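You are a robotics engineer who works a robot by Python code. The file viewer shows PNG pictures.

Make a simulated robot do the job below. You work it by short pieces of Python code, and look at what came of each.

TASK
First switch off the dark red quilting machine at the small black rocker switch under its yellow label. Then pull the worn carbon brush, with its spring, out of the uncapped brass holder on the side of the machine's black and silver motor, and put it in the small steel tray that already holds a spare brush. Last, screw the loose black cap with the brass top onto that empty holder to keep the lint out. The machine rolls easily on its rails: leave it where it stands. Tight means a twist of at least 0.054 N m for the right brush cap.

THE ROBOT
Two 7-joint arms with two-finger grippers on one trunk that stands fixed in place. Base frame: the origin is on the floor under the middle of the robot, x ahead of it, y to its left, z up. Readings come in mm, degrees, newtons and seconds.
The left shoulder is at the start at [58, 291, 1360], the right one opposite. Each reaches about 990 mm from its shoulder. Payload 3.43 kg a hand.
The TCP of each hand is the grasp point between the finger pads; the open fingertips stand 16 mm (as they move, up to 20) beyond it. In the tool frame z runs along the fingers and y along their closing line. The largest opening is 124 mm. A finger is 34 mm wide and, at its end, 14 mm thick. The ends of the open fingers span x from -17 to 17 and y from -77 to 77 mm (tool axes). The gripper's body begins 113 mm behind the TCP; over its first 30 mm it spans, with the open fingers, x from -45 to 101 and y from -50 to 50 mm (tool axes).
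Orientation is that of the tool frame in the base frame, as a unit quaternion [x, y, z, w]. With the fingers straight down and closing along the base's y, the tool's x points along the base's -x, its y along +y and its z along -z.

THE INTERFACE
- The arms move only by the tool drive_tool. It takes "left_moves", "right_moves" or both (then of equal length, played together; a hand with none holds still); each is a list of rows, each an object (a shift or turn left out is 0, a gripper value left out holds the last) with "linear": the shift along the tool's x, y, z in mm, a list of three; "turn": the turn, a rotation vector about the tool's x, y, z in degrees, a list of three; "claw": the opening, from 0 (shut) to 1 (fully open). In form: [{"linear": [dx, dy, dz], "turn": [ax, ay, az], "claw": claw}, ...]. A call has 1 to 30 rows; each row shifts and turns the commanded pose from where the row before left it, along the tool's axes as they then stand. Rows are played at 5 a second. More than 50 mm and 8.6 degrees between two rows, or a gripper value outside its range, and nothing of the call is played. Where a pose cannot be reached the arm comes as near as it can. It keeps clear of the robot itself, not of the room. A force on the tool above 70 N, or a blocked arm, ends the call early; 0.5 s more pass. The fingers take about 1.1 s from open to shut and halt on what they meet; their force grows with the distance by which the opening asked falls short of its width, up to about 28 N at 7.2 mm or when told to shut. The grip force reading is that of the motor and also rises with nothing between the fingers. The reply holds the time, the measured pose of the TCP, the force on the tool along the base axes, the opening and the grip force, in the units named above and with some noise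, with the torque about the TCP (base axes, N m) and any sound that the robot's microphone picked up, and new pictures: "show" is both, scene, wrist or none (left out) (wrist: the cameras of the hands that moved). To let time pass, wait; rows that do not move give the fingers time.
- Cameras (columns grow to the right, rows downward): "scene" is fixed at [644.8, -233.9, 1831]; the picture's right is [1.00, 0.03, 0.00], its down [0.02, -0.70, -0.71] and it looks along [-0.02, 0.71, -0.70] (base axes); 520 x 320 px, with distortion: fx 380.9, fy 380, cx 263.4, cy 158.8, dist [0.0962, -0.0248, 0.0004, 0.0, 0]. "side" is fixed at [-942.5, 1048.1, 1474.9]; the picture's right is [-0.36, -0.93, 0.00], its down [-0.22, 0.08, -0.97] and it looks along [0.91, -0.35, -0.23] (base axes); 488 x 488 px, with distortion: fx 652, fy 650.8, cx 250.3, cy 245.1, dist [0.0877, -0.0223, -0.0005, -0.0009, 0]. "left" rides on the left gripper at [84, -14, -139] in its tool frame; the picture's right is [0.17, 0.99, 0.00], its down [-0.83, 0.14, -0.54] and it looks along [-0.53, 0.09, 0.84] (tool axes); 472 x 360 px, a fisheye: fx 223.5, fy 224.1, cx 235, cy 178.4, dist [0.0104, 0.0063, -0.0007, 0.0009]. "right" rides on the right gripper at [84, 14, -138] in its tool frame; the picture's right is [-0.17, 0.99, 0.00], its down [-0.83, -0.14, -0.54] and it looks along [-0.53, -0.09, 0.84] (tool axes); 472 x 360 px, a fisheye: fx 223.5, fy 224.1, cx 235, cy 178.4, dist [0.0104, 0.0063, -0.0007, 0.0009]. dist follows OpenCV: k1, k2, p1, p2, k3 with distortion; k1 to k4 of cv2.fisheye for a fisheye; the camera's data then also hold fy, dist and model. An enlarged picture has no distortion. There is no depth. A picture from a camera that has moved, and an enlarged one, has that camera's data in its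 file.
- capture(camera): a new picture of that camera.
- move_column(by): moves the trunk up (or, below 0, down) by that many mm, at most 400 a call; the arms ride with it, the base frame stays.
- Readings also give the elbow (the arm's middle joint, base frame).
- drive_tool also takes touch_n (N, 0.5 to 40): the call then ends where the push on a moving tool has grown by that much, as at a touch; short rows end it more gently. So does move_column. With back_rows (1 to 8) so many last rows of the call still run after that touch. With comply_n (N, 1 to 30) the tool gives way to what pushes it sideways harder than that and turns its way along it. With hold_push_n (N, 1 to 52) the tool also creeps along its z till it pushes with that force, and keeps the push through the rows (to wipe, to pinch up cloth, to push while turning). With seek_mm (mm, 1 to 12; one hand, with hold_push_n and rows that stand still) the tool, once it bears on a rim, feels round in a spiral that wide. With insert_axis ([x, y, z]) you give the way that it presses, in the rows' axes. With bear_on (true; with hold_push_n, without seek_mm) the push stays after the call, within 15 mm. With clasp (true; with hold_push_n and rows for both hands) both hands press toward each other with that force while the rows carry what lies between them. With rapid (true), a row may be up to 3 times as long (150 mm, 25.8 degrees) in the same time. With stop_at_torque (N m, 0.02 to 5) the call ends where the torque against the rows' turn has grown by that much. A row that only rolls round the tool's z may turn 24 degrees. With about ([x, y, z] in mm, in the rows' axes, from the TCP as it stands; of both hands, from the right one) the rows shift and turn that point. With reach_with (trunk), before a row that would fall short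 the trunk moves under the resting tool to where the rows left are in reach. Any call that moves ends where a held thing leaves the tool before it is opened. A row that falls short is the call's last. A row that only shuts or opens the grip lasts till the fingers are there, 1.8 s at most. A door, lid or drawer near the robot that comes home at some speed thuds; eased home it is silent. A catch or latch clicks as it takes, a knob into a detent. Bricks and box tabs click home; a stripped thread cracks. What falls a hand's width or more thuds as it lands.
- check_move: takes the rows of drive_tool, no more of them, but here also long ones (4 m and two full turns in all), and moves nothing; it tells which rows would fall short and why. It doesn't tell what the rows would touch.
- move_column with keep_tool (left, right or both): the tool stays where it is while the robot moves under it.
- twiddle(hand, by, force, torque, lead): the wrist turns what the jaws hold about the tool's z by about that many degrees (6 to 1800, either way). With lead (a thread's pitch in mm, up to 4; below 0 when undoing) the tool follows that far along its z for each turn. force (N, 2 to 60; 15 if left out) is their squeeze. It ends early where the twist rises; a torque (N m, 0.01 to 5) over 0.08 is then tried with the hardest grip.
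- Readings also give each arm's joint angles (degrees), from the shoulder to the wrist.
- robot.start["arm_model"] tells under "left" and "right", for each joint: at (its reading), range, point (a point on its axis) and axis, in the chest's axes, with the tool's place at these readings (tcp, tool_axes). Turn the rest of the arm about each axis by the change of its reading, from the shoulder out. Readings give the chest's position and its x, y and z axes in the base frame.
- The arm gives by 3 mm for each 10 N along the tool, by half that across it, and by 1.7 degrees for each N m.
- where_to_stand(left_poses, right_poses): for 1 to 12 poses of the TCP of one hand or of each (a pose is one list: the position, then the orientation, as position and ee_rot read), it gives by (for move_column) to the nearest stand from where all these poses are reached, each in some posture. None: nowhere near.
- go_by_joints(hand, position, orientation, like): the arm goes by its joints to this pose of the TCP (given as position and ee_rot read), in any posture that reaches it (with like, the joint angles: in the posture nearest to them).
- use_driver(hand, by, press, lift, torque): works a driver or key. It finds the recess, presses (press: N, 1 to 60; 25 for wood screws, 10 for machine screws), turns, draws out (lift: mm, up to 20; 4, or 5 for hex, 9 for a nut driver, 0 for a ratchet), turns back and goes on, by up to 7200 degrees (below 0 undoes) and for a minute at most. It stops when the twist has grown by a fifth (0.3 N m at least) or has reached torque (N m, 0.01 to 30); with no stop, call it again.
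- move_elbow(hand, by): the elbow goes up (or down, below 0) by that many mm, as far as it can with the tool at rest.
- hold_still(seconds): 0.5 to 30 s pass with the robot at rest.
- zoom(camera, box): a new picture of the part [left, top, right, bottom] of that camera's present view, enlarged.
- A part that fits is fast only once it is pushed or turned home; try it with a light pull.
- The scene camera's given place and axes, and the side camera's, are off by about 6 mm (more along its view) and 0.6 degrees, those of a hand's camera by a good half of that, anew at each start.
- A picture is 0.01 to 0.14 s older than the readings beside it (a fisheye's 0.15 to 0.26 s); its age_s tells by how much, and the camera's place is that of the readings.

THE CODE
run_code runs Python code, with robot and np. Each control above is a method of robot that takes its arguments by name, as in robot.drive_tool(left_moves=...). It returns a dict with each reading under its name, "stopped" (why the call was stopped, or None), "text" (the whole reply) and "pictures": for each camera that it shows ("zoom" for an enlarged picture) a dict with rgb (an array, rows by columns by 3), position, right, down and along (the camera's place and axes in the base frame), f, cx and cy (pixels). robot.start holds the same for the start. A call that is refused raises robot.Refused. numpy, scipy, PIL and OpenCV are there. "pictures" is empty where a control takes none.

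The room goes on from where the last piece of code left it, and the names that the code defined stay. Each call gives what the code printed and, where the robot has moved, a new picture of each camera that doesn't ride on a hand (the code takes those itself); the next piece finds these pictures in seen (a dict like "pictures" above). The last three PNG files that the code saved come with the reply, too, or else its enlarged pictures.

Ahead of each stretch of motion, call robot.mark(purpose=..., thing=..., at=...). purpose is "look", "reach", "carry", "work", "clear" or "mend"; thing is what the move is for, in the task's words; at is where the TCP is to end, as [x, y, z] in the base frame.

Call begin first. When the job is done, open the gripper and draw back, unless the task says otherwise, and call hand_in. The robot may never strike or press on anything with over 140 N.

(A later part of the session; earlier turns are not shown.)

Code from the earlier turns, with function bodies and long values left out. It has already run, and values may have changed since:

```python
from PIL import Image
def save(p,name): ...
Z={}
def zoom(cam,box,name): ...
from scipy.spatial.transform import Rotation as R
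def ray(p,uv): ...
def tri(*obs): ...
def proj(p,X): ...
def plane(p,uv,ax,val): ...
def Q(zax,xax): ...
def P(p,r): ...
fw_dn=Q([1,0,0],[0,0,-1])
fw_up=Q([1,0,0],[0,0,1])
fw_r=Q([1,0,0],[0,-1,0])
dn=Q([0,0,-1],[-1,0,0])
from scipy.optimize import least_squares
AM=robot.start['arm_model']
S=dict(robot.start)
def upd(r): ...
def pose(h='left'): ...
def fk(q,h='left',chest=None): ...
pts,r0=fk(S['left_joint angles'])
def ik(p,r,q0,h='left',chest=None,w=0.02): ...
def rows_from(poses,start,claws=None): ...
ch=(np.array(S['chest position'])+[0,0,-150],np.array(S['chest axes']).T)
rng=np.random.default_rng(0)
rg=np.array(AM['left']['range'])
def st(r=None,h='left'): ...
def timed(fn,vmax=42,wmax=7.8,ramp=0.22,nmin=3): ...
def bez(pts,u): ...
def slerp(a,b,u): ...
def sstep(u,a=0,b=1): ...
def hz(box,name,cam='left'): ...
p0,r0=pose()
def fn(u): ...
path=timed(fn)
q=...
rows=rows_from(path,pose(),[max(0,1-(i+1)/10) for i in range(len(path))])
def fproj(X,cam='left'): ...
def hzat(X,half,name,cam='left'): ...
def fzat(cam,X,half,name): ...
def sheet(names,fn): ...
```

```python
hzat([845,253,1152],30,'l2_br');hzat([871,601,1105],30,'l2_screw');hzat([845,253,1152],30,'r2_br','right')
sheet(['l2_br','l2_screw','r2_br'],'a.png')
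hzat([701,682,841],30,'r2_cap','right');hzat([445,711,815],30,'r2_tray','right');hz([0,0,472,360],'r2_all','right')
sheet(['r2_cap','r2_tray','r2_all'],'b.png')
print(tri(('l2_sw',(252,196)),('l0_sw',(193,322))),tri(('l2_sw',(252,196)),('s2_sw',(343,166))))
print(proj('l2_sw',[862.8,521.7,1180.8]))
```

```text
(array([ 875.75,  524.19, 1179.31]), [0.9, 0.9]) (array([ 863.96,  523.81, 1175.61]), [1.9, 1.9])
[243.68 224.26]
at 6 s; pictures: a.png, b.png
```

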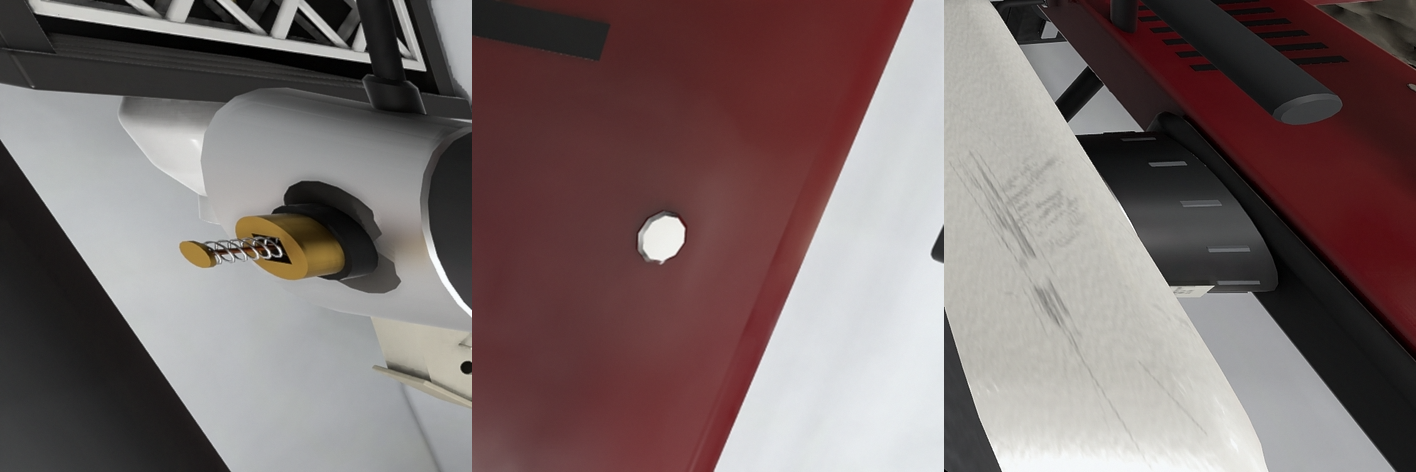

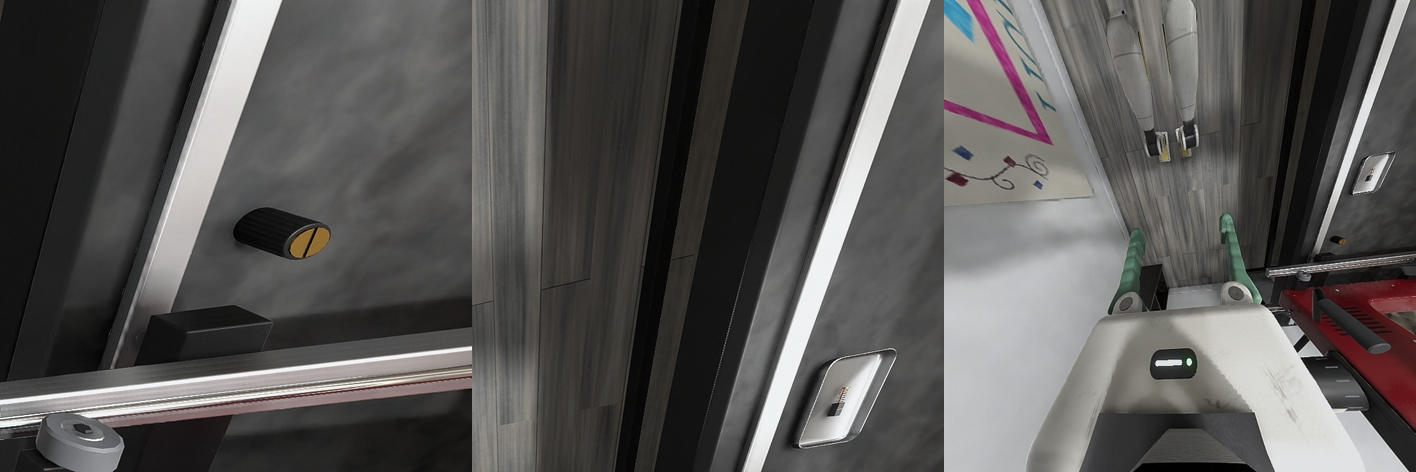

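```python
OBS={
'O':[('s2_sw',(343,166)),('d2_sw',(223,234)),('l0_sw',(193,322)),('l2_sw',(252,196))],
'screw':[('s2_sw',(302,181)),('d2_sw',(35,423)),('l0_sw',(321,229)),('l1_sw',(454,124.5)),('l2_screw',(191,237))],
'tip':[('s_m2',(39.5,165)),('d_m2',(304.5,243)),('l2_br',(195.5,254))],
'hold':[('s_m2',(133,164)),('d_m2',(270,225)),('l2_br',(272,247.5))],
'cap':[('s_tray',(407,171)),('d_tray',(187,85)),('l0_cap',(235,255)),('l1_cap',(212.5,269.5)),('r2_cap',(310,242))],
'spare':[('s_tray',(101,161)),('d_tray',(272,379)),('l0_tray',(221,226)),('l1_tray',(205,269))],
'labTL':[('s_sw',(249,14)),('d_sw',(120,68))],
'labBL':[('s_sw',(235,73)),('d_sw',(123,168))],
'labBR':[('s_sw',(266,187)),('d_sw',(350,158))],
'handle':[('s_tray',(478,208)),('d_motor',(248,243)),('r2_br',(365,109))],
}
def cam(name,C,D=None):
    p=Z[name];k=name[0];e=C[k]
    M=np.column_stack([p['right'],p['down'],p['along']]);o=np.array(p['position'],float)
    if k in 'lr':
        T=p['pose'][1];dR=R.from_rotvec(T.apply(np.radians(e[3:])));o=o+T.apply(e[:3])
        g=name.split('_')[0]
        if D is not None and g in D:
            dR=R.from_rotvec(np.radians(D[g][3:]))*dR;o=o+D[g][:3]
    else: dR=R.from_rotvec(np.radians(e[3:]));o=o+e[:3]
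    M=dR.as_matrix()@M
    return {'position':o,'right':M[:,0],'down':M[:,1],'along':M[:,2],'f':p['f'],'cx':p['cx'],'cy':p['cy']}
TOBS=[]  # (picture, uv, tool point, sigma xyz)
def ba(verbose=True,sp=0.4,sr=0.08):
    global C,D,X
    names=list(OBS);gs=sorted({n.split('_')[0] for v in OBS.values() for n,_ in v if n[0] in 'lr'})
    x0=np.r_[np.zeros(24),np.zeros(6*len(gs)),np.concatenate([tri(*OBS[n])[0] for n in names]),np.zeros(3*len(TOBS))]
    def un(x):
        C={k:x[6*i:6*i+6] for i,k in enumerate('sdlr')};D={g:x[24+6*i:30+6*i] for i,g in enumerate(gs)};o=24+6*len(gs)
        return C,D,{n:x[o+3*i:o+3*i+3] for i,n in enumerate(names)},x[o+3*len(names):].reshape(-1,3)
    def f(x):
        C,D,X,T=un(x);r=[]
        for k in 'sd': r+=list(C[k][:3]/5)+list(C[k][3:]/0.4)
        for k in 'lr': r+=list(C[k][:3]/2.2)+list(C[k][3:]/0.25)
        for g in gs: r+=list(D[g][:3]/sp)+list(D[g][3:]/sr)
        for n in names:
            for pn,uv in OBS[n]: r+=list((proj(cam(pn,C,D),X[n])-uv)/1.0)
        for (obs,tp,sg),t in zip(TOBS,T):
            r+=list(t/np.array(sg))
            for pn,uv in obs:
                pp,rr=Z[pn]['pose'];r+=list((proj(cam(pn,C),pp+rr.apply(np.array(tp)+t))-uv)/2.0)
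        return np.array(r)
    s=least_squares(f,x0);C,D,X,T=un(s.x);sd=np.sqrt(np.diag(np.linalg.inv(s.jac.T@s.jac)));_,_,SX,_=un(sd)
    if verbose:
        print('cost',s.cost,{k:v.round(2) for k,v in C.items()},T)
        for n in names: print(n,X[n],'+-',SX[n].round(1))
ba()
for uv in [(281,250),(259,372)]:
    o,d=ray(cam('l2_sw',C),uv);pp,rr=Z['l2_sw']['pose'];o=rr.inv().apply(o-pp);d=rr.inv().apply(d)
    print([ (o+d*(z-o[2])/d[2]).round(1) for z in (8,12,16,20)])
```

```text
cost 13.061150266212616 {'s': array([ 3.41, -0.04,  1.75, -0.07, -0.15, -0.63]), 'd': array([ 1.46, -1.4 , -3.5 , -0.13,  0.01,  0.19]), 'l': array([ 1.89, -0.03, -0.79, -0.01,  0.18,  0.15]), 'r': array([ 0.6 ,  0.35, -5.17, -0.21, -0.32, -0.14])} []
O [ 876.84  523.02 1177.29] +- [1.1 1.8 1.2]
screw [ 886.73  602.9  1100.34] +- [1.3 1.9 1.2]
tip [ 845.13  253.75 1148.51] +- [1.2 1.9 1.3]
hold [ 866.32  253.71 1149.55] +- [1.2 1.9 1.3]
cap [716.97 683.1  834.44] +- [1.6 2.1 1.6]
spare [439.37 713.31 810.57] +- [1.7 2.1 1.6]
labTL [ 888.01  577.32 1284.44] +- [1.4 1.9 1.3]
labBL [ 887.44  577.33 1234.78] +- [1.3 1.9 1.3]
labBR [ 887.93  457.5  1234.54] +- [1.3 1.9 1.3]
handle [ 734.92  353.66 1163.56] +- [1.2 1.8 1.2]
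[array([10.8,  2. ,  8. ]), array([ 8.8,  2.4, 12. ]), array([ 6.8,  2.8, 16. ]), array([ 4.8,  3.2, 20. ])]
[array([-13.8,   2.4,   8. ]), array([-16.5,   2.8,  12. ]), array([-19.2,   3.2,  16. ]), array([-21.8,   3.7,  20. ])]
at 6 s; pictures: none, as the robot has not moved
```

```python
TOBS[:]=[([('l2_sw',(281,250))],[9,0,14],[6,0.4,3]),([('l2_sw',(259,372))],[-15,0,12],[4,0.4,3])]
ba()
def line(p1,r1=None,h='left',**k):
    p0,r0=pose(h);r1=r0 if r1 is None else r1;p1=np.array(p1,float)
    return timed(lambda u:(p0+(p1-p0)*u,slerp(r0,r1,u)),**k)
tgt=np.array([845,X['O'][1],X['O'][2]-17])
robot.mark(purpose='reach',thing='black rocker switch',at=tgt.tolist())
st(robot.drive_tool(left_moves=rows_from(line(tgt,fw_dn,vmax=15),pose())));print(tgt)
hzat([870,521,1170],40,'l3_sw');fzat('scene',[850,521,1180],30,'s3_sw');fzat('side',[860,521,1180],30,'d3_sw')
sheet(['l3_sw','s3_sw','d3_sw'],'a.png')
```

```text
cost 14.273311124352757 {'s': array([ 2.86, -1.88,  1.97, -0.09, -0.16, -0.66]), 'd': array([ 2.07, -3.17, -4.  , -0.15,  0.  ,  0.16]), 'l': array([ 1.78, -2.5 , -0.8 ,  0.01,  0.18,  0.15]), 'r': array([ 0.25, -0.53, -5.41, -0.17, -0.29, -0.09])} [[-1.18  0.04 -0.36]
 [-0.98  0.1  -0.95]]
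O [ 876.73  520.53 1177.38] +- [1.1 0.7 1.2]
screw [ 886.66  600.36 1100.44] +- [1.3 0.8 1.2]
tip [ 844.91  251.39 1148.67] +- [1.2 1.  1.2]
hold [ 866.09  251.34 1149.71] +- [1.2 1.  1.2]
cap [717.06 680.54 834.53] +- [1.6 1.1 1.6]
spare [439.52 710.82 810.6 ] +- [1.7 1.3 1.6]
labTL [ 887.91  574.87 1284.47] +- [1.3 0.9 1.3]
labBL [ 887.35  574.86 1234.82] +- [1.3 0.9 1.3]
labBR [ 887.77  455.07 1234.62] +- [1.3 0.9 1.2]
handle [ 734.68  351.39 1163.65] +- [1.2 0.9 1.1]
t 7.8 stopped None | p [ 844.4  520.3 1161. ] z [1.0, 0.001, 0.0] x [-0.0, 0.004, -1.0]
  F [-0.5, -0.3, 0.2] M [0.0, -0.03, 0.0] gap 0.0 grip 25.7
  q [-22.8, 123.0, 27.5, 91.7, 23.7, -28.3, 109.1] elbow [293.2, 602.9, 1305.6] chest [74.9, 0.0, 1217.4]
  > left joints allow a turn about the tool's z of: [300.0, -70.0]
[ 845.    520.53 1160.38]
at 8 s; pictures: scene, side, a.png
```

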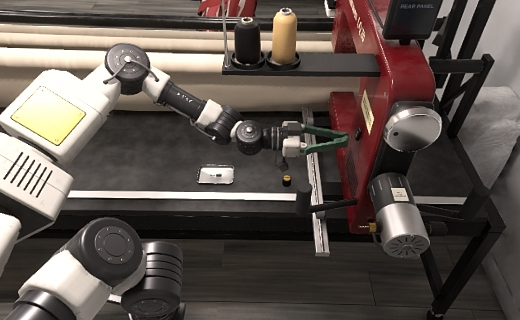

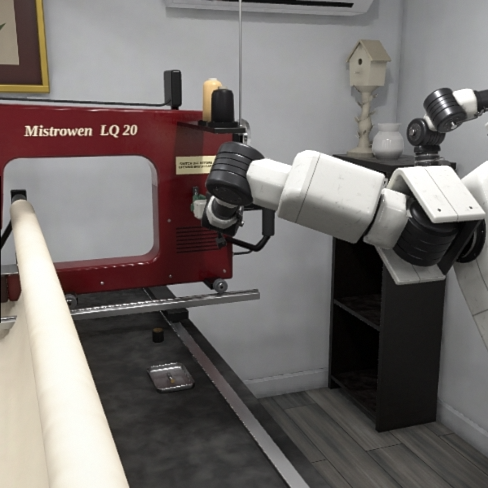

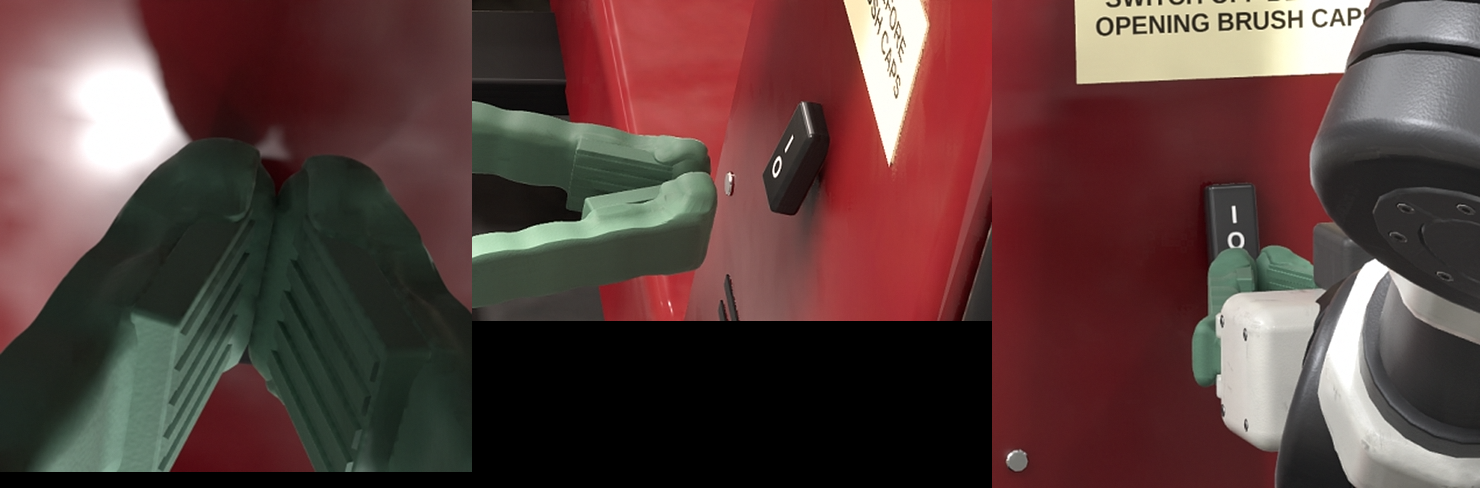

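```python
def tric(*obs): return tri(*[(cam(n,C,D),uv) for n,uv in obs])
print('fing +y',tric(('s3_sw',(222,141)),('d3_sw',(240,250))))
print('fing -y',tric(('s3_sw',(226,175)),('d3_sw',(285,247))))
print('O',tric(('s3_sw',(305,168)),('d3_sw',(243,241))))
print('I',tric(('s3_sw',(317,144)),('d3_sw',(242,214))))
print('tip end',plane(cam('s3_sw',C),(244,200),1,514), 'sw bottom',plane(cam('s3_sw',C),(299,210),1,511.5))
print('sw top',plane(cam('s3_sw',C),(338,128),1,511.5))
```

```text
fing +y (array([ 852.84,  529.39, 1178.55]), [0.7, 0.7])
fing -y (array([ 851.74,  513.19, 1178.97]), [0.8, 0.8])
O (array([ 877.15,  520.61, 1177.01]), [0.2, 0.2])
I (array([ 879.  ,  520.37, 1186.6 ]), [0.1, 0.1])
tip end [ 859.03  514.   1169.41] sw bottom [ 875.45  511.5  1167.91]
sw top [ 881.35  511.5  1200.39]
at 8 s; pictures: none, as the robot has not moved
```

```python
robot.mark(purpose='work',thing='black rocker switch',at=[866,520.5,1161])
rows=[{'linear':[0,0,d]} for d in [4,4,3,2]+[1.0]*10]
st(robot.drive_tool(left_moves=rows,touch_n=5))
fzat('scene',[850,521,1180],30,'s4_sw');fzat('side',[860,521,1180],30,'d4_sw')
sheet(['s4_sw','d4_sw'],'a.png')
```

```text
t 11.1 stopped stopped in row 14 (left hand): the force on the tool changed by as much as was asked; the commanded pose now lies on the row's line, as far along as the tool got | p [ 865.5  518.8 1160.3] z [1.0, 0.0, 0.0] x [0.0, 0.006, -1.0]
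  F [-1.2, -0.2, 0.1] M [-0.02, -0.01, 0.0] gap 0.0 grip 26.2
  q [-25.4, 125.7, 29.1, 87.2, 23.0, -27.3, 111.7] elbow [312.5, 592.7, 1309.2] chest [74.8, 0.0, 1217.4]
  > left joints allow a turn about the tool's z of: [310.0, -70.0]
  > heard: click
  > stopped in row 14 (left hand): the force on the tool changed by as much as was asked; the commanded pose now lies on the row's line, as far along as the tool got
at 11 s; pictures: scene, side, a.png
```

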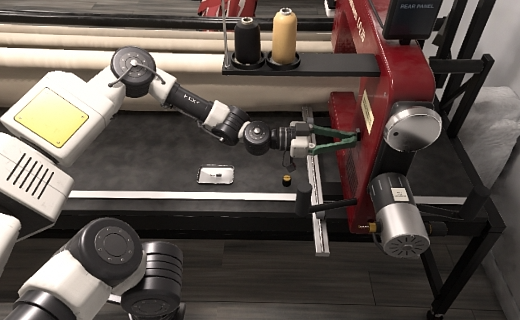

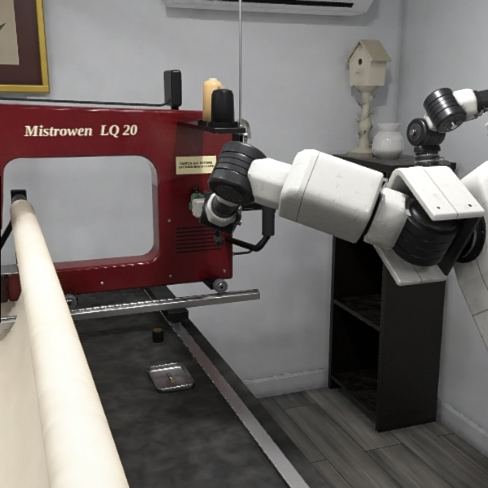

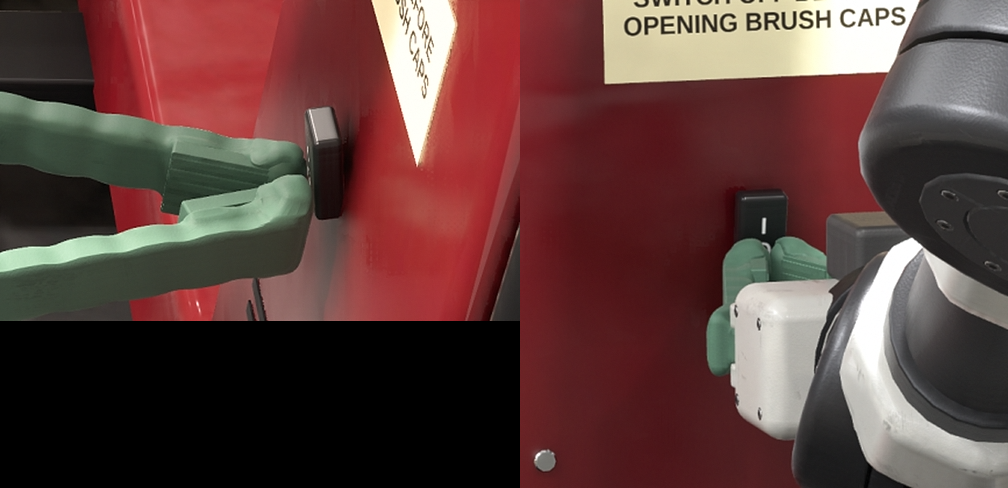

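```python
from scipy.interpolate import CubicSpline, PchipInterpolator
def spl(pts):
    pts=np.array(pts,float);s=np.r_[0,np.cumsum(np.linalg.norm(np.diff(pts,axis=0),axis=1))];return PchipInterpolator(s/s[-1],pts)
p0,r0=pose()
sp=spl([p0,[825,512,1166],[778,440,1205],[765,351,1212],[772,285,1200],[795,251.4,1153]])
path=timed(lambda u:(sp(u),slerp(r0,fw_dn,u)),vmax=36);q=S['left_joint angles']
for p,r in path:
    q,e=ik(p,r,q);a=fk(q)[0];print(p.round(0),a[4].round(0),a[3].round(0),q.round(0),round(e,1))
n=len(path)
rows=rows_from(path,pose(),[None if i<n-5 else 0.2 for i in range(n)])
print(robot.check_move(left_moves=rows)['text'])
print(S['right_position'],S['right_elbow'],fk(S['right_joint angles'],'right')[0])
```

```text
[ 859.  519. 1161.] [ 543.  553. 1174.] [ 304.  597. 1308.] [-25. 125.  29.  88.  23. -28. 111.] 0.0
[ 841.  516. 1163.] [ 525.  553. 1175.] [ 289.  607. 1309.] [-22. 123.  28.  93.  23. -29. 109.] 0.0
[ 814.  505. 1171.] [ 500.  545. 1183.] [ 266.  619. 1311.] [-18. 119.  27. 100.  22. -31. 105.] 0.0
[ 794.  480. 1188.] [ 484.  525. 1200.] [ 254.  623. 1318.] [-14. 118.  27. 106.  19. -35. 104.] 0.0
[ 781.  451. 1202.] [ 475.  501. 1216.] [ 252.  620. 1328.] [-12. 119.  28. 111.  16. -40. 105.] 0.0
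[ 773.  417. 1208.] [ 471.  471. 1225.] [ 262.  611. 1339.] [-12. 121.  29. 115.  14. -45. 107.] 0.0
[ 767.  382. 1211.] [ 471.  440. 1232.] [ 277.  598. 1350.] [-13. 125.  32. 117.  12. -51. 110.] 0.0
[ 765.  346. 1212.] [ 475.  407. 1239.] [ 296.  580. 1361.] [-14. 129.  35. 119.   9. -56. 114.] 0.0
[ 768.  311. 1208.] [ 483.  372. 1241.] [ 320.  558. 1366.] [-17. 133.  38. 119.   4. -61. 119.] 0.0
[ 774.  278. 1196.] [ 494.  340. 1235.] [ 346.  535. 1363.] [-21. 138.  42. 118.   1. -64. 122.] 0.0
[ 785.  260. 1174.] [ 508.  323. 1213.] [ 369.  513. 1359.] [-24. 142.  41. 115.   5. -66. 122.] 0.0
[ 792.  253. 1158.] [ 516.  316. 1197.] [ 381.  499. 1356.] [-25. 144.  39. 113.   8. -67. 122.] 0.0
[ 795.  251. 1153.] [ 519.  314. 1192.] [ 385.  494. 1354.] [-26. 145.  38. 113.   9. -67. 122.] 0.0
every row is in reach
[453.9, 10.5, 1125.6] [365.6, -258.1, 1479.2] [[  91.59 -216.   1206.54]
 [  91.59 -291.   1206.54]
 [ 170.56 -290.17 1290.7 ]
 [ 362.93 -258.15 1479.3 ]
 [ 440.74    1.56 1423.36]
 [ 497.31   10.03 1367.07]
 [ 487.51   10.27 1312.94]
 [ 453.98   10.96 1125.97]]
at 11 s; pictures: scene, side
```

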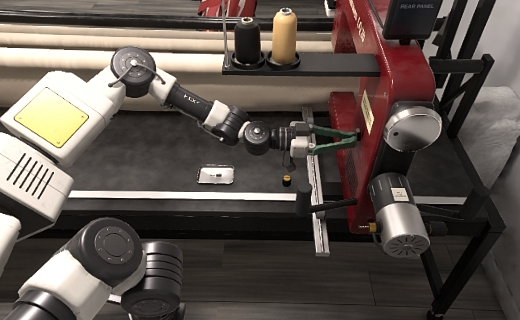

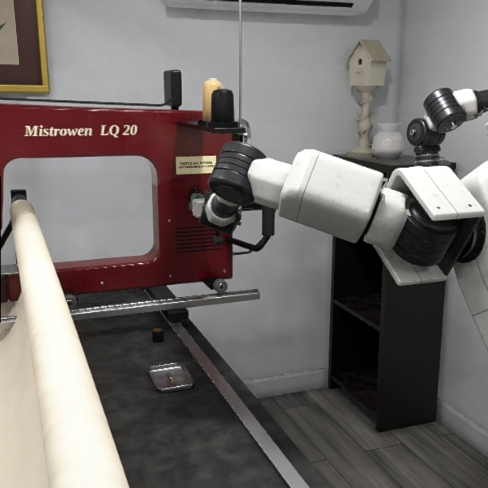

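```python
robot.mark(purpose='reach',thing='worn carbon brush with its spring',at=[795,251.4,1153])
st(robot.drive_tool(left_moves=rows))
hzat([855,251,1149],35,'l5_br');fzat('scene',[845,251,1149],35,'s5_br');fzat('side',[855,251,1149],25,'d5_br')
sheet(['l5_br','s5_br','d5_br'],'a.png')
hzat([877,521,1177],30,'l5_sw');fzat('scene',[850,521,1180],30,'s5_sw');fzat('side',[860,521,1180],30,'d5_sw')
sheet(['l5_sw','s5_sw','d5_sw'],'b.png')
for n in ['l5_br','s5_br','d5_br']: print(n,proj(cam(n,C),X['tip']),proj(cam(n,C),X['hold']))
```

```text
t 14.1 stopped None | p [ 795.4  252.5 1153.4] z [1.0, 0.006, 0.0] x [0.0, 0.0, -1.0]
  F [0.3, 0.6, -0.6] M [-0.01, 0.0, -0.01] gap 24.8 grip 0.1
  q [-34.1, 139.2, 48.6, 113.0, 15.1, -66.8, 106.3] elbow [379.9, 523.5, 1306.2] chest [75.1, 0.4, 1218.9]
  > left joints allow a turn about the tool's z of: [300.0, -100.0]
l5_br [258.09 289.96] [255.7  242.69]
s5_br [228.12 152.08] [302.04 151.33]
d5_br [272.26 251.95] [245.1  238.24]
at 14 s; pictures: scene, side, a.png, b.png
```

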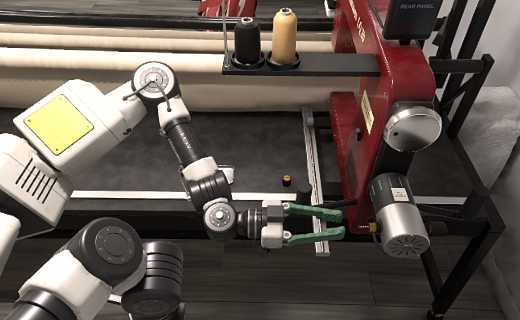

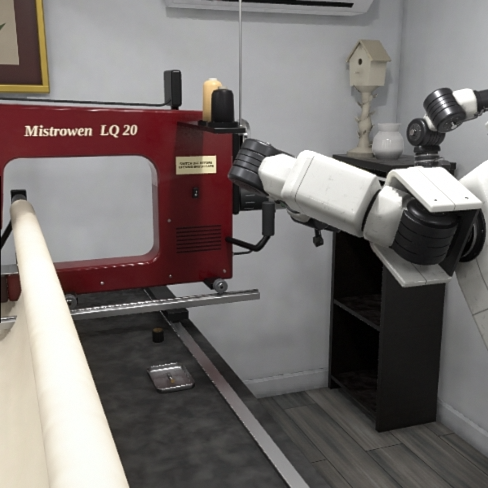

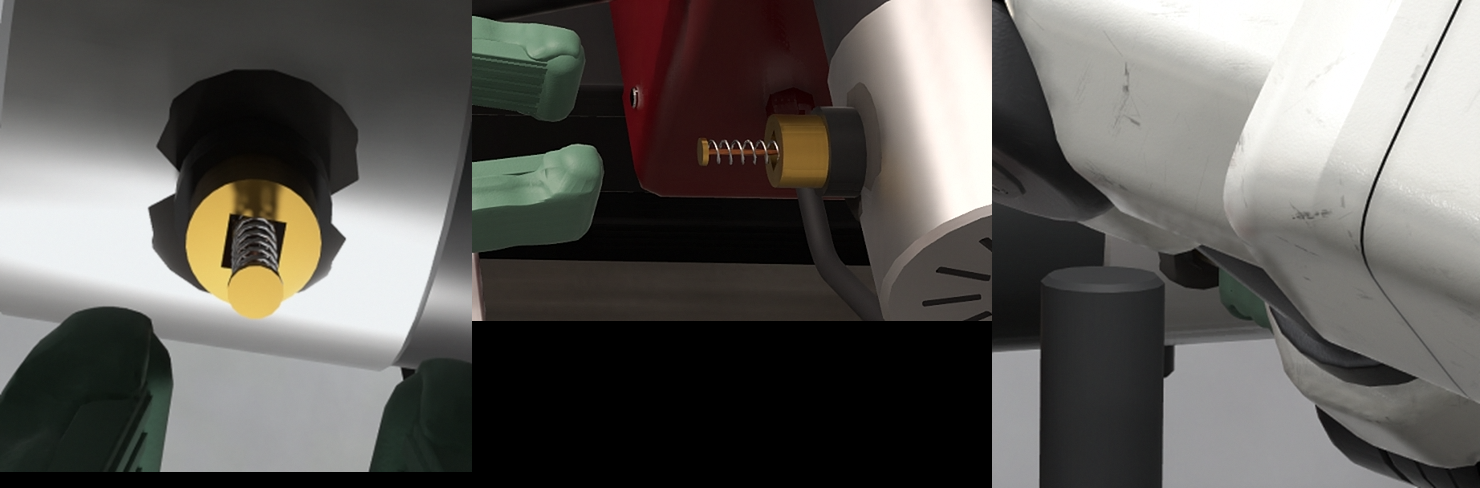

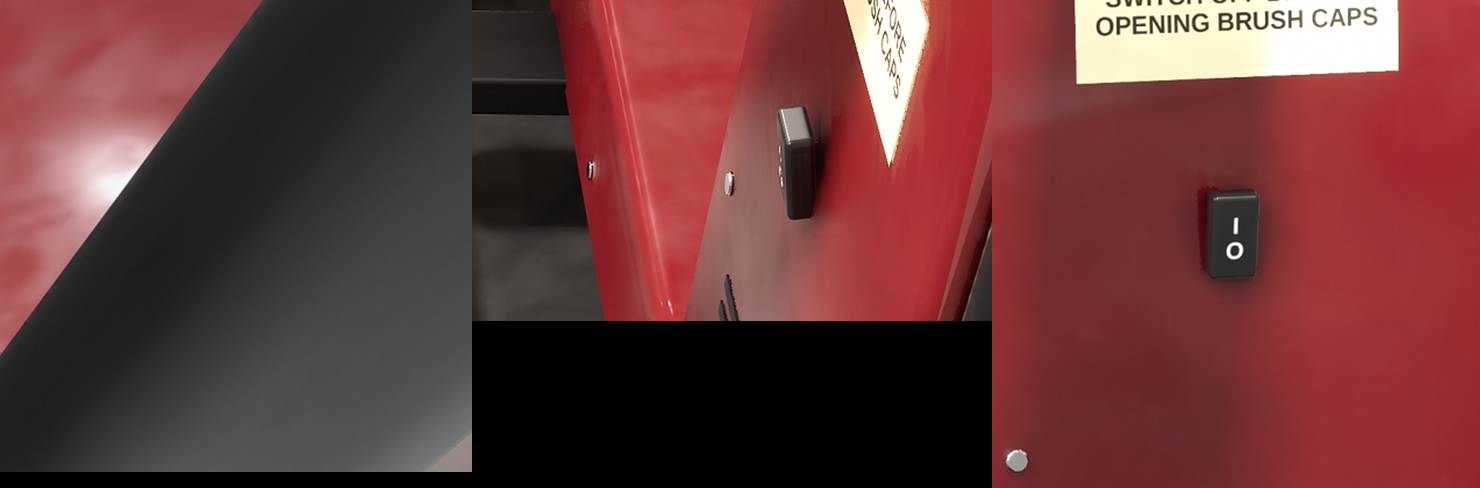

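```python
OBS['tip'].append(('l5_br',(255.5,293)));OBS['hold'].append(('l5_br',(254,244.5)))
ba()
tgt=np.array([X['hold'][0]-22,X['tip'][1],X['hold'][2]+4])
robot.mark(purpose='reach',thing='worn carbon brush with its spring',at=tgt.tolist())
st(robot.drive_tool(left_moves=rows_from(line(tgt,fw_dn,vmax=12),pose())));print(tgt)
hzat([855,251,1149],40,'l6_br');fzat('scene',[845,251,1149],35,'s6_br')
sheet(['l6_br','s6_br'],'a.png')
```

```text
cost 14.56016512666345 {'s': array([ 2.64, -2.  ,  2.31, -0.11, -0.17, -0.65]), 'd': array([ 1.53, -2.9 , -3.85, -0.17,  0.01,  0.16]), 'l': array([ 1.93, -2.44, -0.8 ,  0.04,  0.18,  0.15]), 'r': array([ 0.29, -0.62, -5.55, -0.15, -0.29, -0.09])} [[-1.04  0.04 -0.34]
 [-0.86  0.1  -0.91]]
O [ 876.67  520.46 1177.36] +- [1.  0.6 1.1]
screw [ 886.61  600.25 1100.39] +- [1.2 0.8 1.1]
tip [ 844.81  251.15 1148.83] +- [1.1 0.6 1.1]
hold [ 866.04  251.14 1149.77] +- [1.1 0.6 1.1]
cap [717.01 680.33 834.37] +- [1.6 1.1 1.4]
spare [439.43 710.6  810.42] +- [1.7 1.2 1.4]
labTL [ 887.83  574.82 1284.48] +- [1.3 0.9 1.3]
labBL [ 887.27  574.79 1234.82] +- [1.3 0.9 1.3]
labBR [ 887.7   454.96 1234.67] +- [1.2 0.8 1.2]
handle [ 734.59  351.2  1163.71] +- [1.1 0.8 1.1]
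t 15.6 stopped None | p [ 844.3  250.9 1155.9] z [1.0, -0.007, 0.001] x [0.001, 0.001, -1.0]
  F [-0.5, -0.3, -1.3] M [0.01, 0.02, 0.01] gap 24.8 grip 0.2
  q [-38.5, 140.4, 55.9, 103.4, 9.4, -60.0, 107.5] elbow [396.2, 514.6, 1282.3] chest [75.9, -1.2, 1212.7]
  > left joints allow a turn about the tool's z of: [290.0, -90.0]
[ 844.04  251.15 1153.77]
at 16 s; pictures: scene, side, a.png
```

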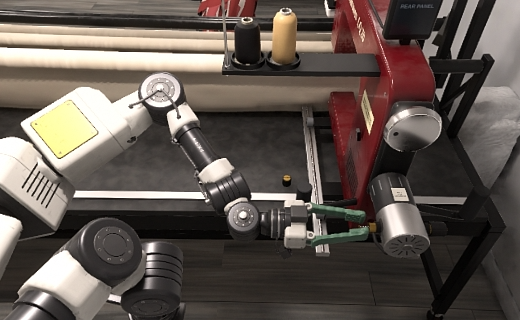

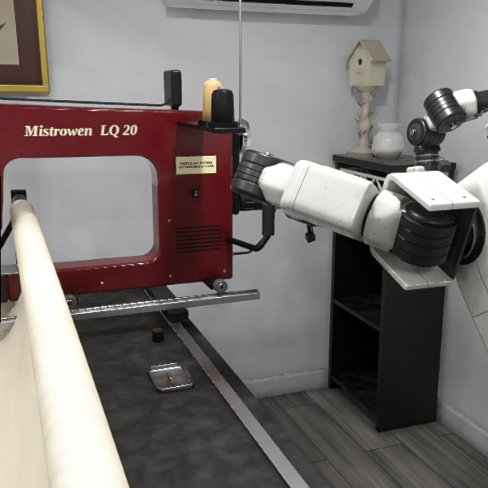

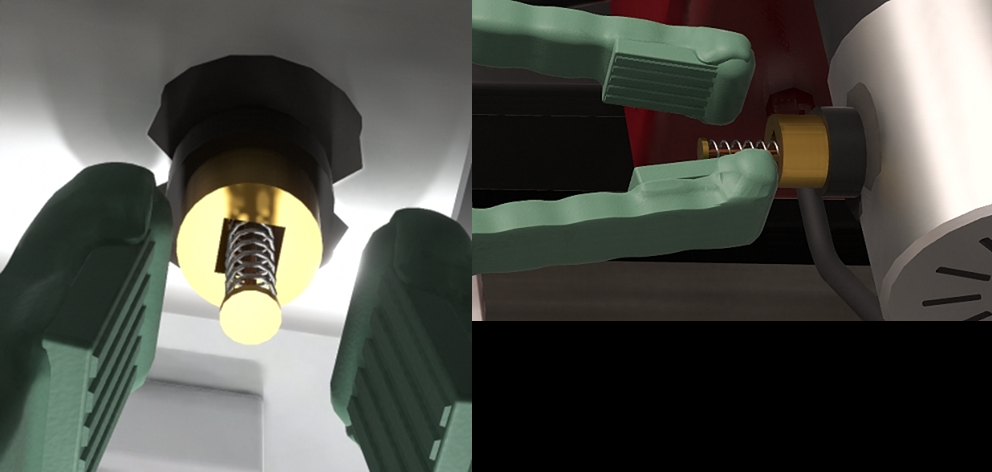

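```python
OBS['tip'].append(('l6_br',(250,317)));OBS['hold'].append(('l6_br',(250,249.5)))
st(robot.drive_tool(left_moves=[{'claw':0.015}]))
hzat([855,251,1149],40,'l7_br');fzat('scene',[845,251,1149],35,'s7_br')
sheet(['l7_br','s7_br'],'a.png')
```

```text
t 16.6 stopped None | p [ 844.3  251.  1155.5] z [1.0, -0.004, 0.001] x [0.001, 0.001, -1.0]
  F [-0.6, 0.2, 0.0] M [-0.04, -0.04, -0.01] gap 7.8 grip 27.4
  q [-38.5, 140.5, 55.8, 103.4, 9.6, -60.0, 107.4] elbow [395.1, 514.2, 1283.6] chest [75.9, -1.1, 1212.7]
  > left joints allow a turn about the tool's z of: [290.0, -90.0]
at 17 s; pictures: scene, side, a.png
```

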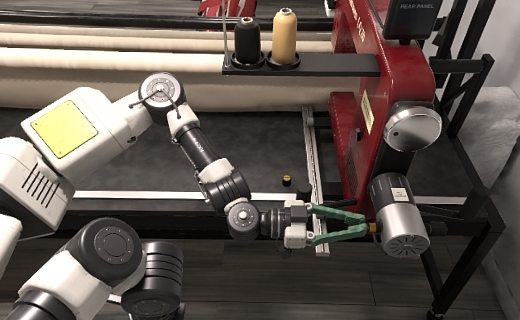

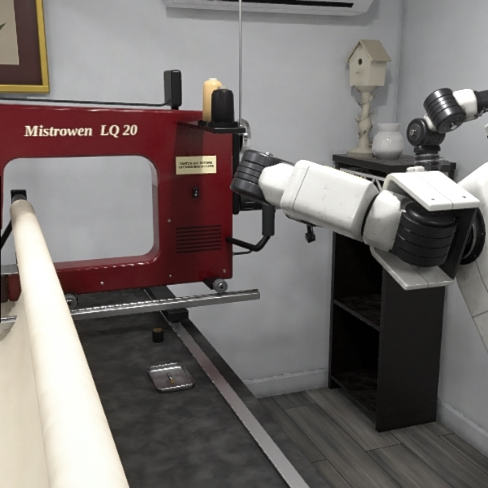

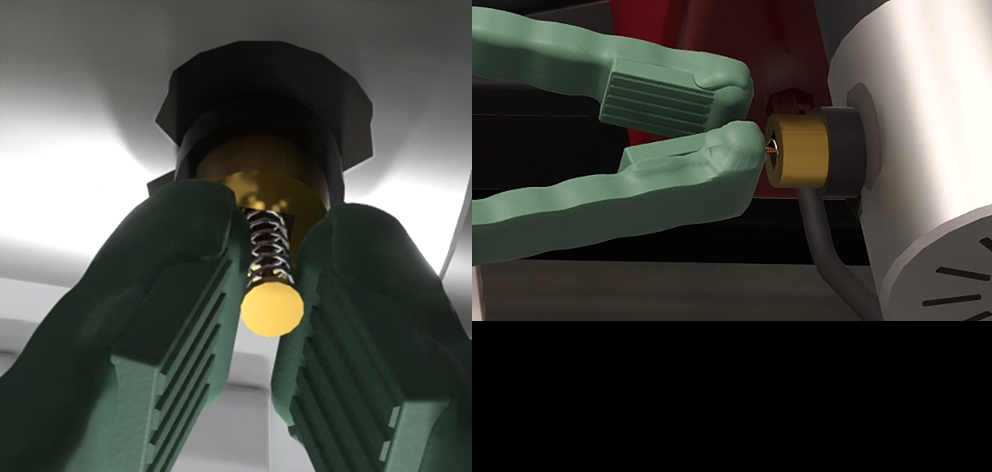

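```python
p0,r0=pose()
robot.mark(purpose='work',thing='worn carbon brush with its spring',at=(p0+[-48,0,0]).tolist())
ds=np.cumsum([1,2,3,3,4,4,4,4,5,5,5,5,3])
st(robot.drive_tool(left_moves=rows_from([(p0+[-d,0,0],r0) for d in ds],pose()),touch_n=8))
p,r=pose()
hzat(p+[35,0,-6],45,'l8_br');fzat('scene',[845,251,1149],35,'s8_br')
sheet(['l8_br','s8_br'],'a.png')
```

```text
t 19.6 stopped None | p [ 795.4  249.9 1154.2] z [1.0, -0.007, 0.003] x [0.003, 0.001, -1.0]
  F [0.0, 0.5, 0.4] M [0.02, 0.01, 0.05] gap 7.8 grip 27.6
  q [-35.8, 137.7, 52.2, 113.0, 14.8, -65.9, 103.5] elbow [379.9, 530.3, 1291.8] chest [75.8, -1.1, 1212.7]
  > left joints allow a turn about the tool's z of: [300.0, -100.0]
at 20 s; pictures: scene, side, a.png
```

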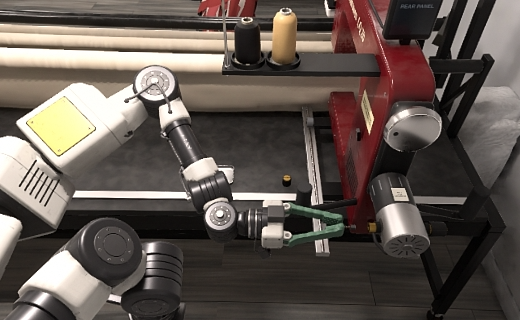

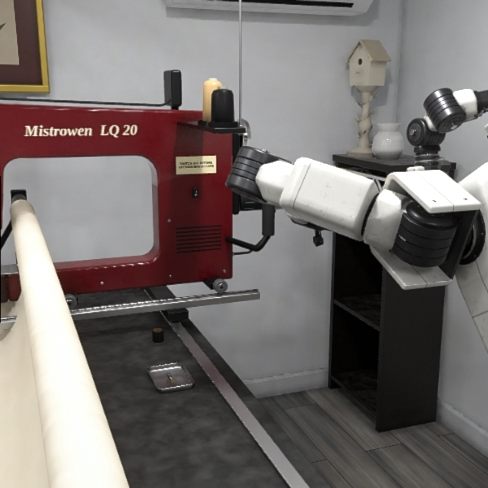

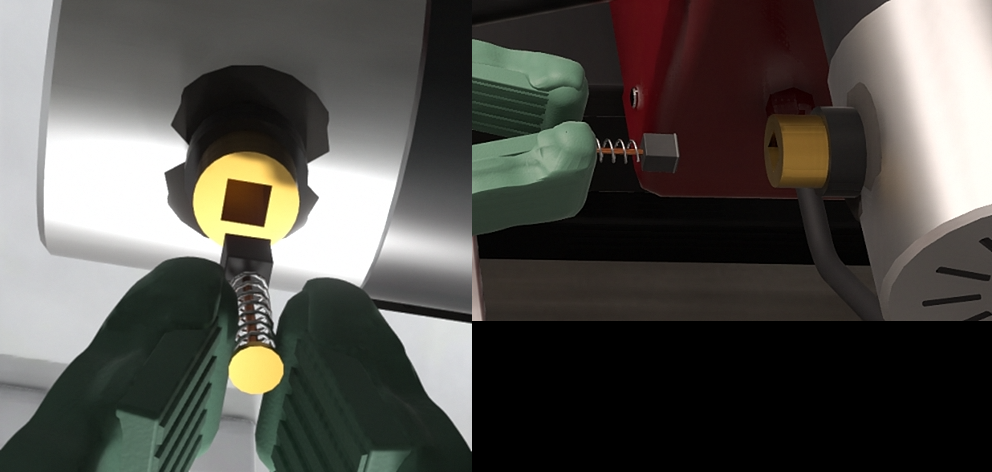

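```python
OBS['hold'].append(('l8_br',(246,202.5)))
ba()
p,r=pose()
be=plane(cam('s8_br',C),(206,154),1,p[1]-0.3);print('brush end',be,r.inv().apply(be-p))
from PIL import ImageDraw
def circ(c,rad,ax,n=60):
    ax=np.array(ax,float);a=np.cross(ax,[0.3,0.5,0.8]);a/=np.linalg.norm(a);b=np.cross(ax,a)
    return [np.array(c)+rad*(np.cos(t)*a+np.sin(t)*b) for t in np.linspace(0,2*np.pi,n)]
def over(name,polys,sc=2,gamma=1.0):
    im=Image.fromarray((255*(Z[name]['rgb']/255.)**gamma).astype('uint8'));im=im.resize((im.width*sc,im.height*sc),Image.LANCZOS);d=ImageDraw.Draw(im);c=cam(name,C,D)
    for pl in polys: d.line([tuple((proj(c,x)+0.5)*sc) for x in pl],fill=(0,255,255),width=1)
    return np.array(im)
def hs(ims,fn):
    H=max(i.shape[0] for i in ims);Image.fromarray(np.hstack([np.pad(i,((0,H-i.shape[0]),(0,0),(0,0))) for i in ims])).save(fn)
for z in (815,818,821):
    print(z,[plane(cam('l1_tray',C,D),uv,2,z)[:2].round(0) for uv in [(235,182),(122,285),(160,417),(272,318)]],[plane(cam('d_tray',C,D),uv,2,z)[:2].round(0) for uv in [(290,410),(365,335),(225,286),(157,362)]])
ct=X['cap'];pl=[circ(ct,12.5,[0,0,1]),circ(ct-[0,0,2],16,[0,0,1]),circ(ct-[0,0,31],16,[0,0,1])]
hs([over('l1_cap',pl,2,0.6)[300:660,240:600],over('d_tray',pl,3,0.6)[170:530,380:740],over('s_tray',pl,4,0.6)[560:920,1450:1810]],'a.png')
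```

```text
cost 27.57975360514839 {'s': array([ 1.27, -1.29,  3.25, -0.18, -0.26, -0.66]), 'd': array([ 1.1 , -2.45, -4.39, -0.27,  0.  ,  0.15]), 'l': array([ 2.42, -2.19, -0.34,  0.14,  0.07,  0.12]), 'r': array([ 0.47, -0.62, -6.18, -0.07, -0.35, -0.08])} [[-0.71  0.02 -0.22]
 [-0.53  0.1  -0.78]]
O [ 876.36  520.24 1177.76] +- [1.  0.6 1.1]
screw [ 886.4   599.76 1100.77] +- [1.2 0.8 1.1]
tip [ 844.47  250.69 1149.72] +- [1.1 0.5 1.1]
hold [ 865.58  250.71 1150.8 ] +- [1.1 0.5 1.1]
cap [717.22 679.39 834.48] +- [1.6 1.  1.4]
spare [439.83 709.54 810.2 ] +- [1.7 1.2 1.4]
labTL [ 887.35  574.65 1284.9 ] +- [1.3 0.9 1.3]
labBL [ 886.85  574.53 1235.24] +- [1.3 0.9 1.3]
labBR [ 887.26  454.7  1235.28] +- [1.2 0.8 1.2]
handle [ 734.3   350.74 1164.36] +- [1.1 0.7 1.1]
brush end [ 837.86  249.6  1150.21] [ 4.11 -0.01 42.45]
815 [array([396., 706.]), array([455., 666.]), array([524., 713.]), array([458., 755.])] [array([400., 712.]), array([458., 665.]), array([526., 708.]), array([462., 752.])]
818 [array([395., 705.]), array([454., 665.]), array([523., 712.]), array([457., 753.])] [array([394., 714.]), array([451., 667.]), array([520., 709.]), array([455., 753.])]
821 [array([395., 704.]), array([453., 664.]), array([522., 710.]), array([457., 751.])] [array([388., 715.]), array([445., 669.]), array([513., 711.]), array([449., 754.])]
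at 20 s; pictures: a.png
```

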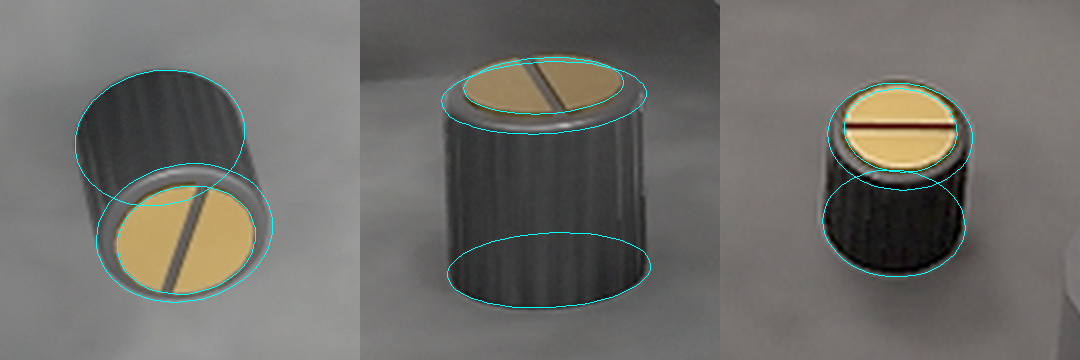

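```python
tr=Q([1,0,-1],[-1,0,-1])
def roll(r,a): return r*R.from_rotvec([0,0,np.radians(a)])
for nm,v in {'cap':P([717,680,827],dn),'capup':P([717,680,880],dn),'tray':P([455,688,842],tr),'h-60':P([850,251,1150],roll(fw_dn,-60)),'h30':P([850,251,1150],roll(fw_dn,30))}.items():
    print(nm,robot.where_to_stand(left_poses=[v])['text'])
def chest(x,z,pitch): return (np.array([x,0,z]),R.from_euler('y',pitch,degrees=True).as_matrix())
p0,r0=pose()
sp=spl([p0,[700,262,1150],[590,380,1140],[490,570,1125],[450,688,1120]])
path=timed(lambda u:(sp(u),slerp(r0,tr,sstep(u,0.0,0.6))),vmax=42);q=S['left_joint angles']
for p,r in path:
    q,e=ik(p,r,q);a=fk(q)[0];print(p.round(0),a[5].round(0),a[4].round(0),a[3].round(0),q.round(0),round(e,1))
rows=rows_from(path,pose())
print(robot.check_move(left_moves=rows)['text'])
```

```text
cap by: -200.0
capup by: None
tray by: 0.0
h-60 by: 0.0
h30 by: 0.0
[ 790.  250. 1154.] [ 546.  252. 1153.] [ 514.  324. 1170.] [ 379.  531. 1294.] [-35. 137.  51. 114.  16. -66. 103.] 0.0
[ 776.  250. 1154.] [ 531.  252. 1154.] [ 501.  325. 1170.] [ 375.  536. 1297.] [-34. 137.  50. 117.  17. -68. 102.] 0.0
[ 752.  253. 1153.] [ 507.  254. 1159.] [ 480.  328. 1176.] [ 363.  549. 1295.] [-34. 134.  52. 121.  14. -70. 102.] 0.0
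[ 718.  258. 1151.] [ 474.  260. 1172.] [ 452.  328. 1208.] [ 344.  576. 1264.] [-40. 128.  69. 128. -14. -72. 116.] 0.1
[ 680.  271. 1149.] [ 440.  272. 1199.] [ 419.  287. 1275.] [ 346.  545. 1341.] [-26. 134.  65. 133. -62. -63. 168.] 0.1
[ 650.  297. 1146.] [ 418.  298. 1227.] [ 391.  308. 1302.] [ 313.  569. 1352.] [-20. 129.  65. 138. -67. -51. 171.] 0.0
[ 625.  329. 1144.] [ 405.  330. 1252.] [ 371.  342. 1324.] [ 272.  600. 1345.] [-15. 122.  67. 139. -69. -39. 166.] 0.0
[ 602.  363. 1141.] [ 396.  363. 1275.] [ 355.  376. 1343.] [ 235.  625. 1331.] [-11. 115.  68. 139. -71. -27. 160.] 0.0
[ 579.  396. 1139.] [ 389.  396. 1293.] [ 343.  406. 1358.] [ 204.  642. 1314.] [ -8. 110.  69. 137. -75. -17. 155.] 0.0
[ 558.  431. 1136.] [ 380.  431. 1304.] [ 330.  438. 1367.] [ 177.  656. 1292.] [ -5. 104.  70. 136. -78. -10. 148.] 0.0
[ 538.  466. 1133.] [ 365.  466. 1306.] [ 313.  471. 1367.] [ 149.  667. 1261.] [ -3.  98.  71. 135. -82.  -6. 142.] 0.0
[ 520.  502. 1130.] [ 347.  502. 1303.] [ 293.  506. 1362.] [ 117.  674. 1230.] [ 38.  91.  32. 133. -84.  -4. 134.] 0.2
[ 503.  539. 1127.] [ 330.  539. 1300.] [ 273.  538. 1356.] [  25.  653. 1313.] [ 77. 111. -24. 132. -58.   1. 128.] 0.0
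[ 487.  576. 1125.] [ 314.  577. 1298.] [ 255.  571. 1352.] [ -10.  643. 1319.] [ 84. 116. -35. 129. -53.   5. 121.] 0.0
[ 473.  614. 1123.] [ 300.  614. 1296.] [ 240.  604. 1349.] [ -33.  635. 1321.] [ 87. 120. -42. 125. -49.   8. 114.] 0.0
[ 462.  646. 1121.] [ 289.  646. 1295.] [ 230.  631. 1347.] [ -46.  630. 1322.] [ 89. 122. -46. 120. -47.  12. 109.] 0.0
[ 455.  670. 1121.] [ 282.  670. 1294.] [ 223.  651. 1345.] [ -51.  627. 1322.] [ 90. 122. -49. 117. -46.  14. 105.] 0.0
[ 451.  683. 1120.] [ 278.  683. 1293.] [ 220.  662. 1345.] [ -54.  626. 1322.] [ 90. 123. -50. 115. -45.  16. 103.] 0.0
[ 450.  688. 1120.] [ 277.  688. 1293.] [ 219.  666. 1344.] [ -54.  626. 1322.] [ 90. 123. -50. 114. -45.  16. 103.] 0.0
left hand would fall short: row 12 (row 12: joint 5 at its end (1 is at the shoulder); short by 4.0 mm and 0.0 degrees; another posture of the arm reaches the last pose; with reach_with the robot looks for a place from which the rows are in reach)
at 20 s; pictures: scene, side
```

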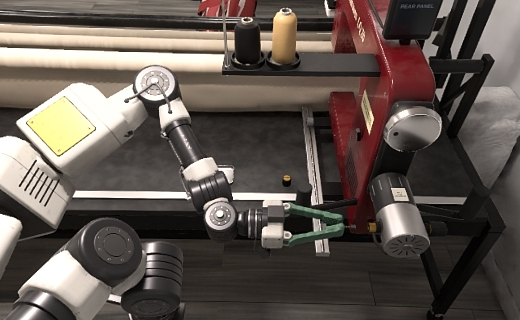

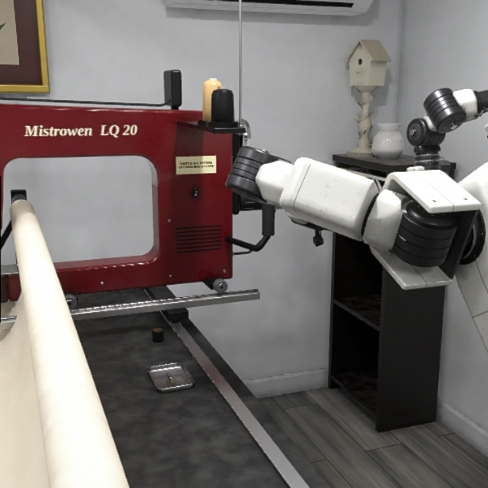

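```python
print(S['chest axes'],S['trunk travel left (down, up)'])
def chd(d): return chest(40.3+0.229*d,1367.7-d,21.46+0.076*d)
for d in (300,350,400,450):
  for yaw in (0,33):
    for zc in (827,870):
        rr=R.from_euler('z',yaw,degrees=True)*dn
        for q0 in ([-30,130,30,40,-60,30,100],):
            q,e=ik(np.array([717,680,zc]),rr,q0,chest=chd(d));print(d,yaw,zc,q.round(0),round(e,1),fk(q,chest=chd(d))[0][3].round(0))
for yaw in (0,33,90):
    for zc in (827,845,860): print(yaw,zc,robot.where_to_stand(left_poses=[P([717,680,zc],R.from_euler('z',yaw,degrees=True)*dn)])['text'])
```

```text
[[0.8379, 0.0, -0.5458], [0.0, 1.0, 0.0], [0.5458, 0.0, 0.8379]] [-360.0, 231.0]
300 0 827 [-22. 147.   5.  39. -42.  65. 112.] 9.1 [ 432.  498. 1157.]
300 0 870 [-17. 147.   5.  41. -47.  65. 107.] 17.6 [ 423.  498. 1182.]
300 33 827 [-22. 147.   5.  39. -42.  65. 145.] 9.1 [ 432.  498. 1157.]
300 33 870 [-17. 147.   5.  40. -47.  65. 140.] 17.6 [ 423.  498. 1182.]
350 0 827 [-12. 147.   5.  41. -51.  65. 104.] 13.7 [ 431.  498. 1137.]
350 0 870 [ -8. 147.   6.  42. -57.  64.  99.] 24.6 [ 420.  498. 1160.]
350 33 827 [-12. 147.   5.  41. -51.  65. 137.] 13.7 [ 431.  498. 1137.]
350 33 870 [ -8. 147.   6.  42. -57.  64. 132.] 24.6 [ 420.  498. 1160.]
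400 0 827 [ -3. 147.   6.  42. -61.  64.  96.] 21.3 [ 427.  498. 1114.]
400 0 870 [  1. 147.   8.  42. -68.  62.  91.] 34.3 [ 416.  497. 1134.]
400 33 827 [ -3. 147.   6.  42. -61.  64. 129.] 21.3 [ 427.  498. 1114.]
400 33 870 [  1. 147.   8.  42. -68.  62. 124.] 34.3 [ 416.  497. 1134.]
450 0 827 [  6. 147.   8.  42. -71.  62.  88.] 31.5 [ 423.  497. 1087.]
450 0 870 [  9. 147.  11.  41. -78.  59.  82.] 46.2 [ 413.  495. 1103.]
450 33 827 [  6. 147.   8.  42. -71.  62. 121.] 31.6 [ 423.  497. 1087.]
450 33 870 [  9. 147.  11.  41. -78.  59. 115.] 46.2 [ 413.  495. 1103.]
0 827 by: -200.0
0 845 by: -200.0
0 860 by: -200.0
33 827 by: -300.0
33 845 by: -200.0
33 860 by: -200.0
90 827 by: -200.0
90 845 by: -200.0
90 860 by: -200.0
at 20 s; pictures: scene, side
```

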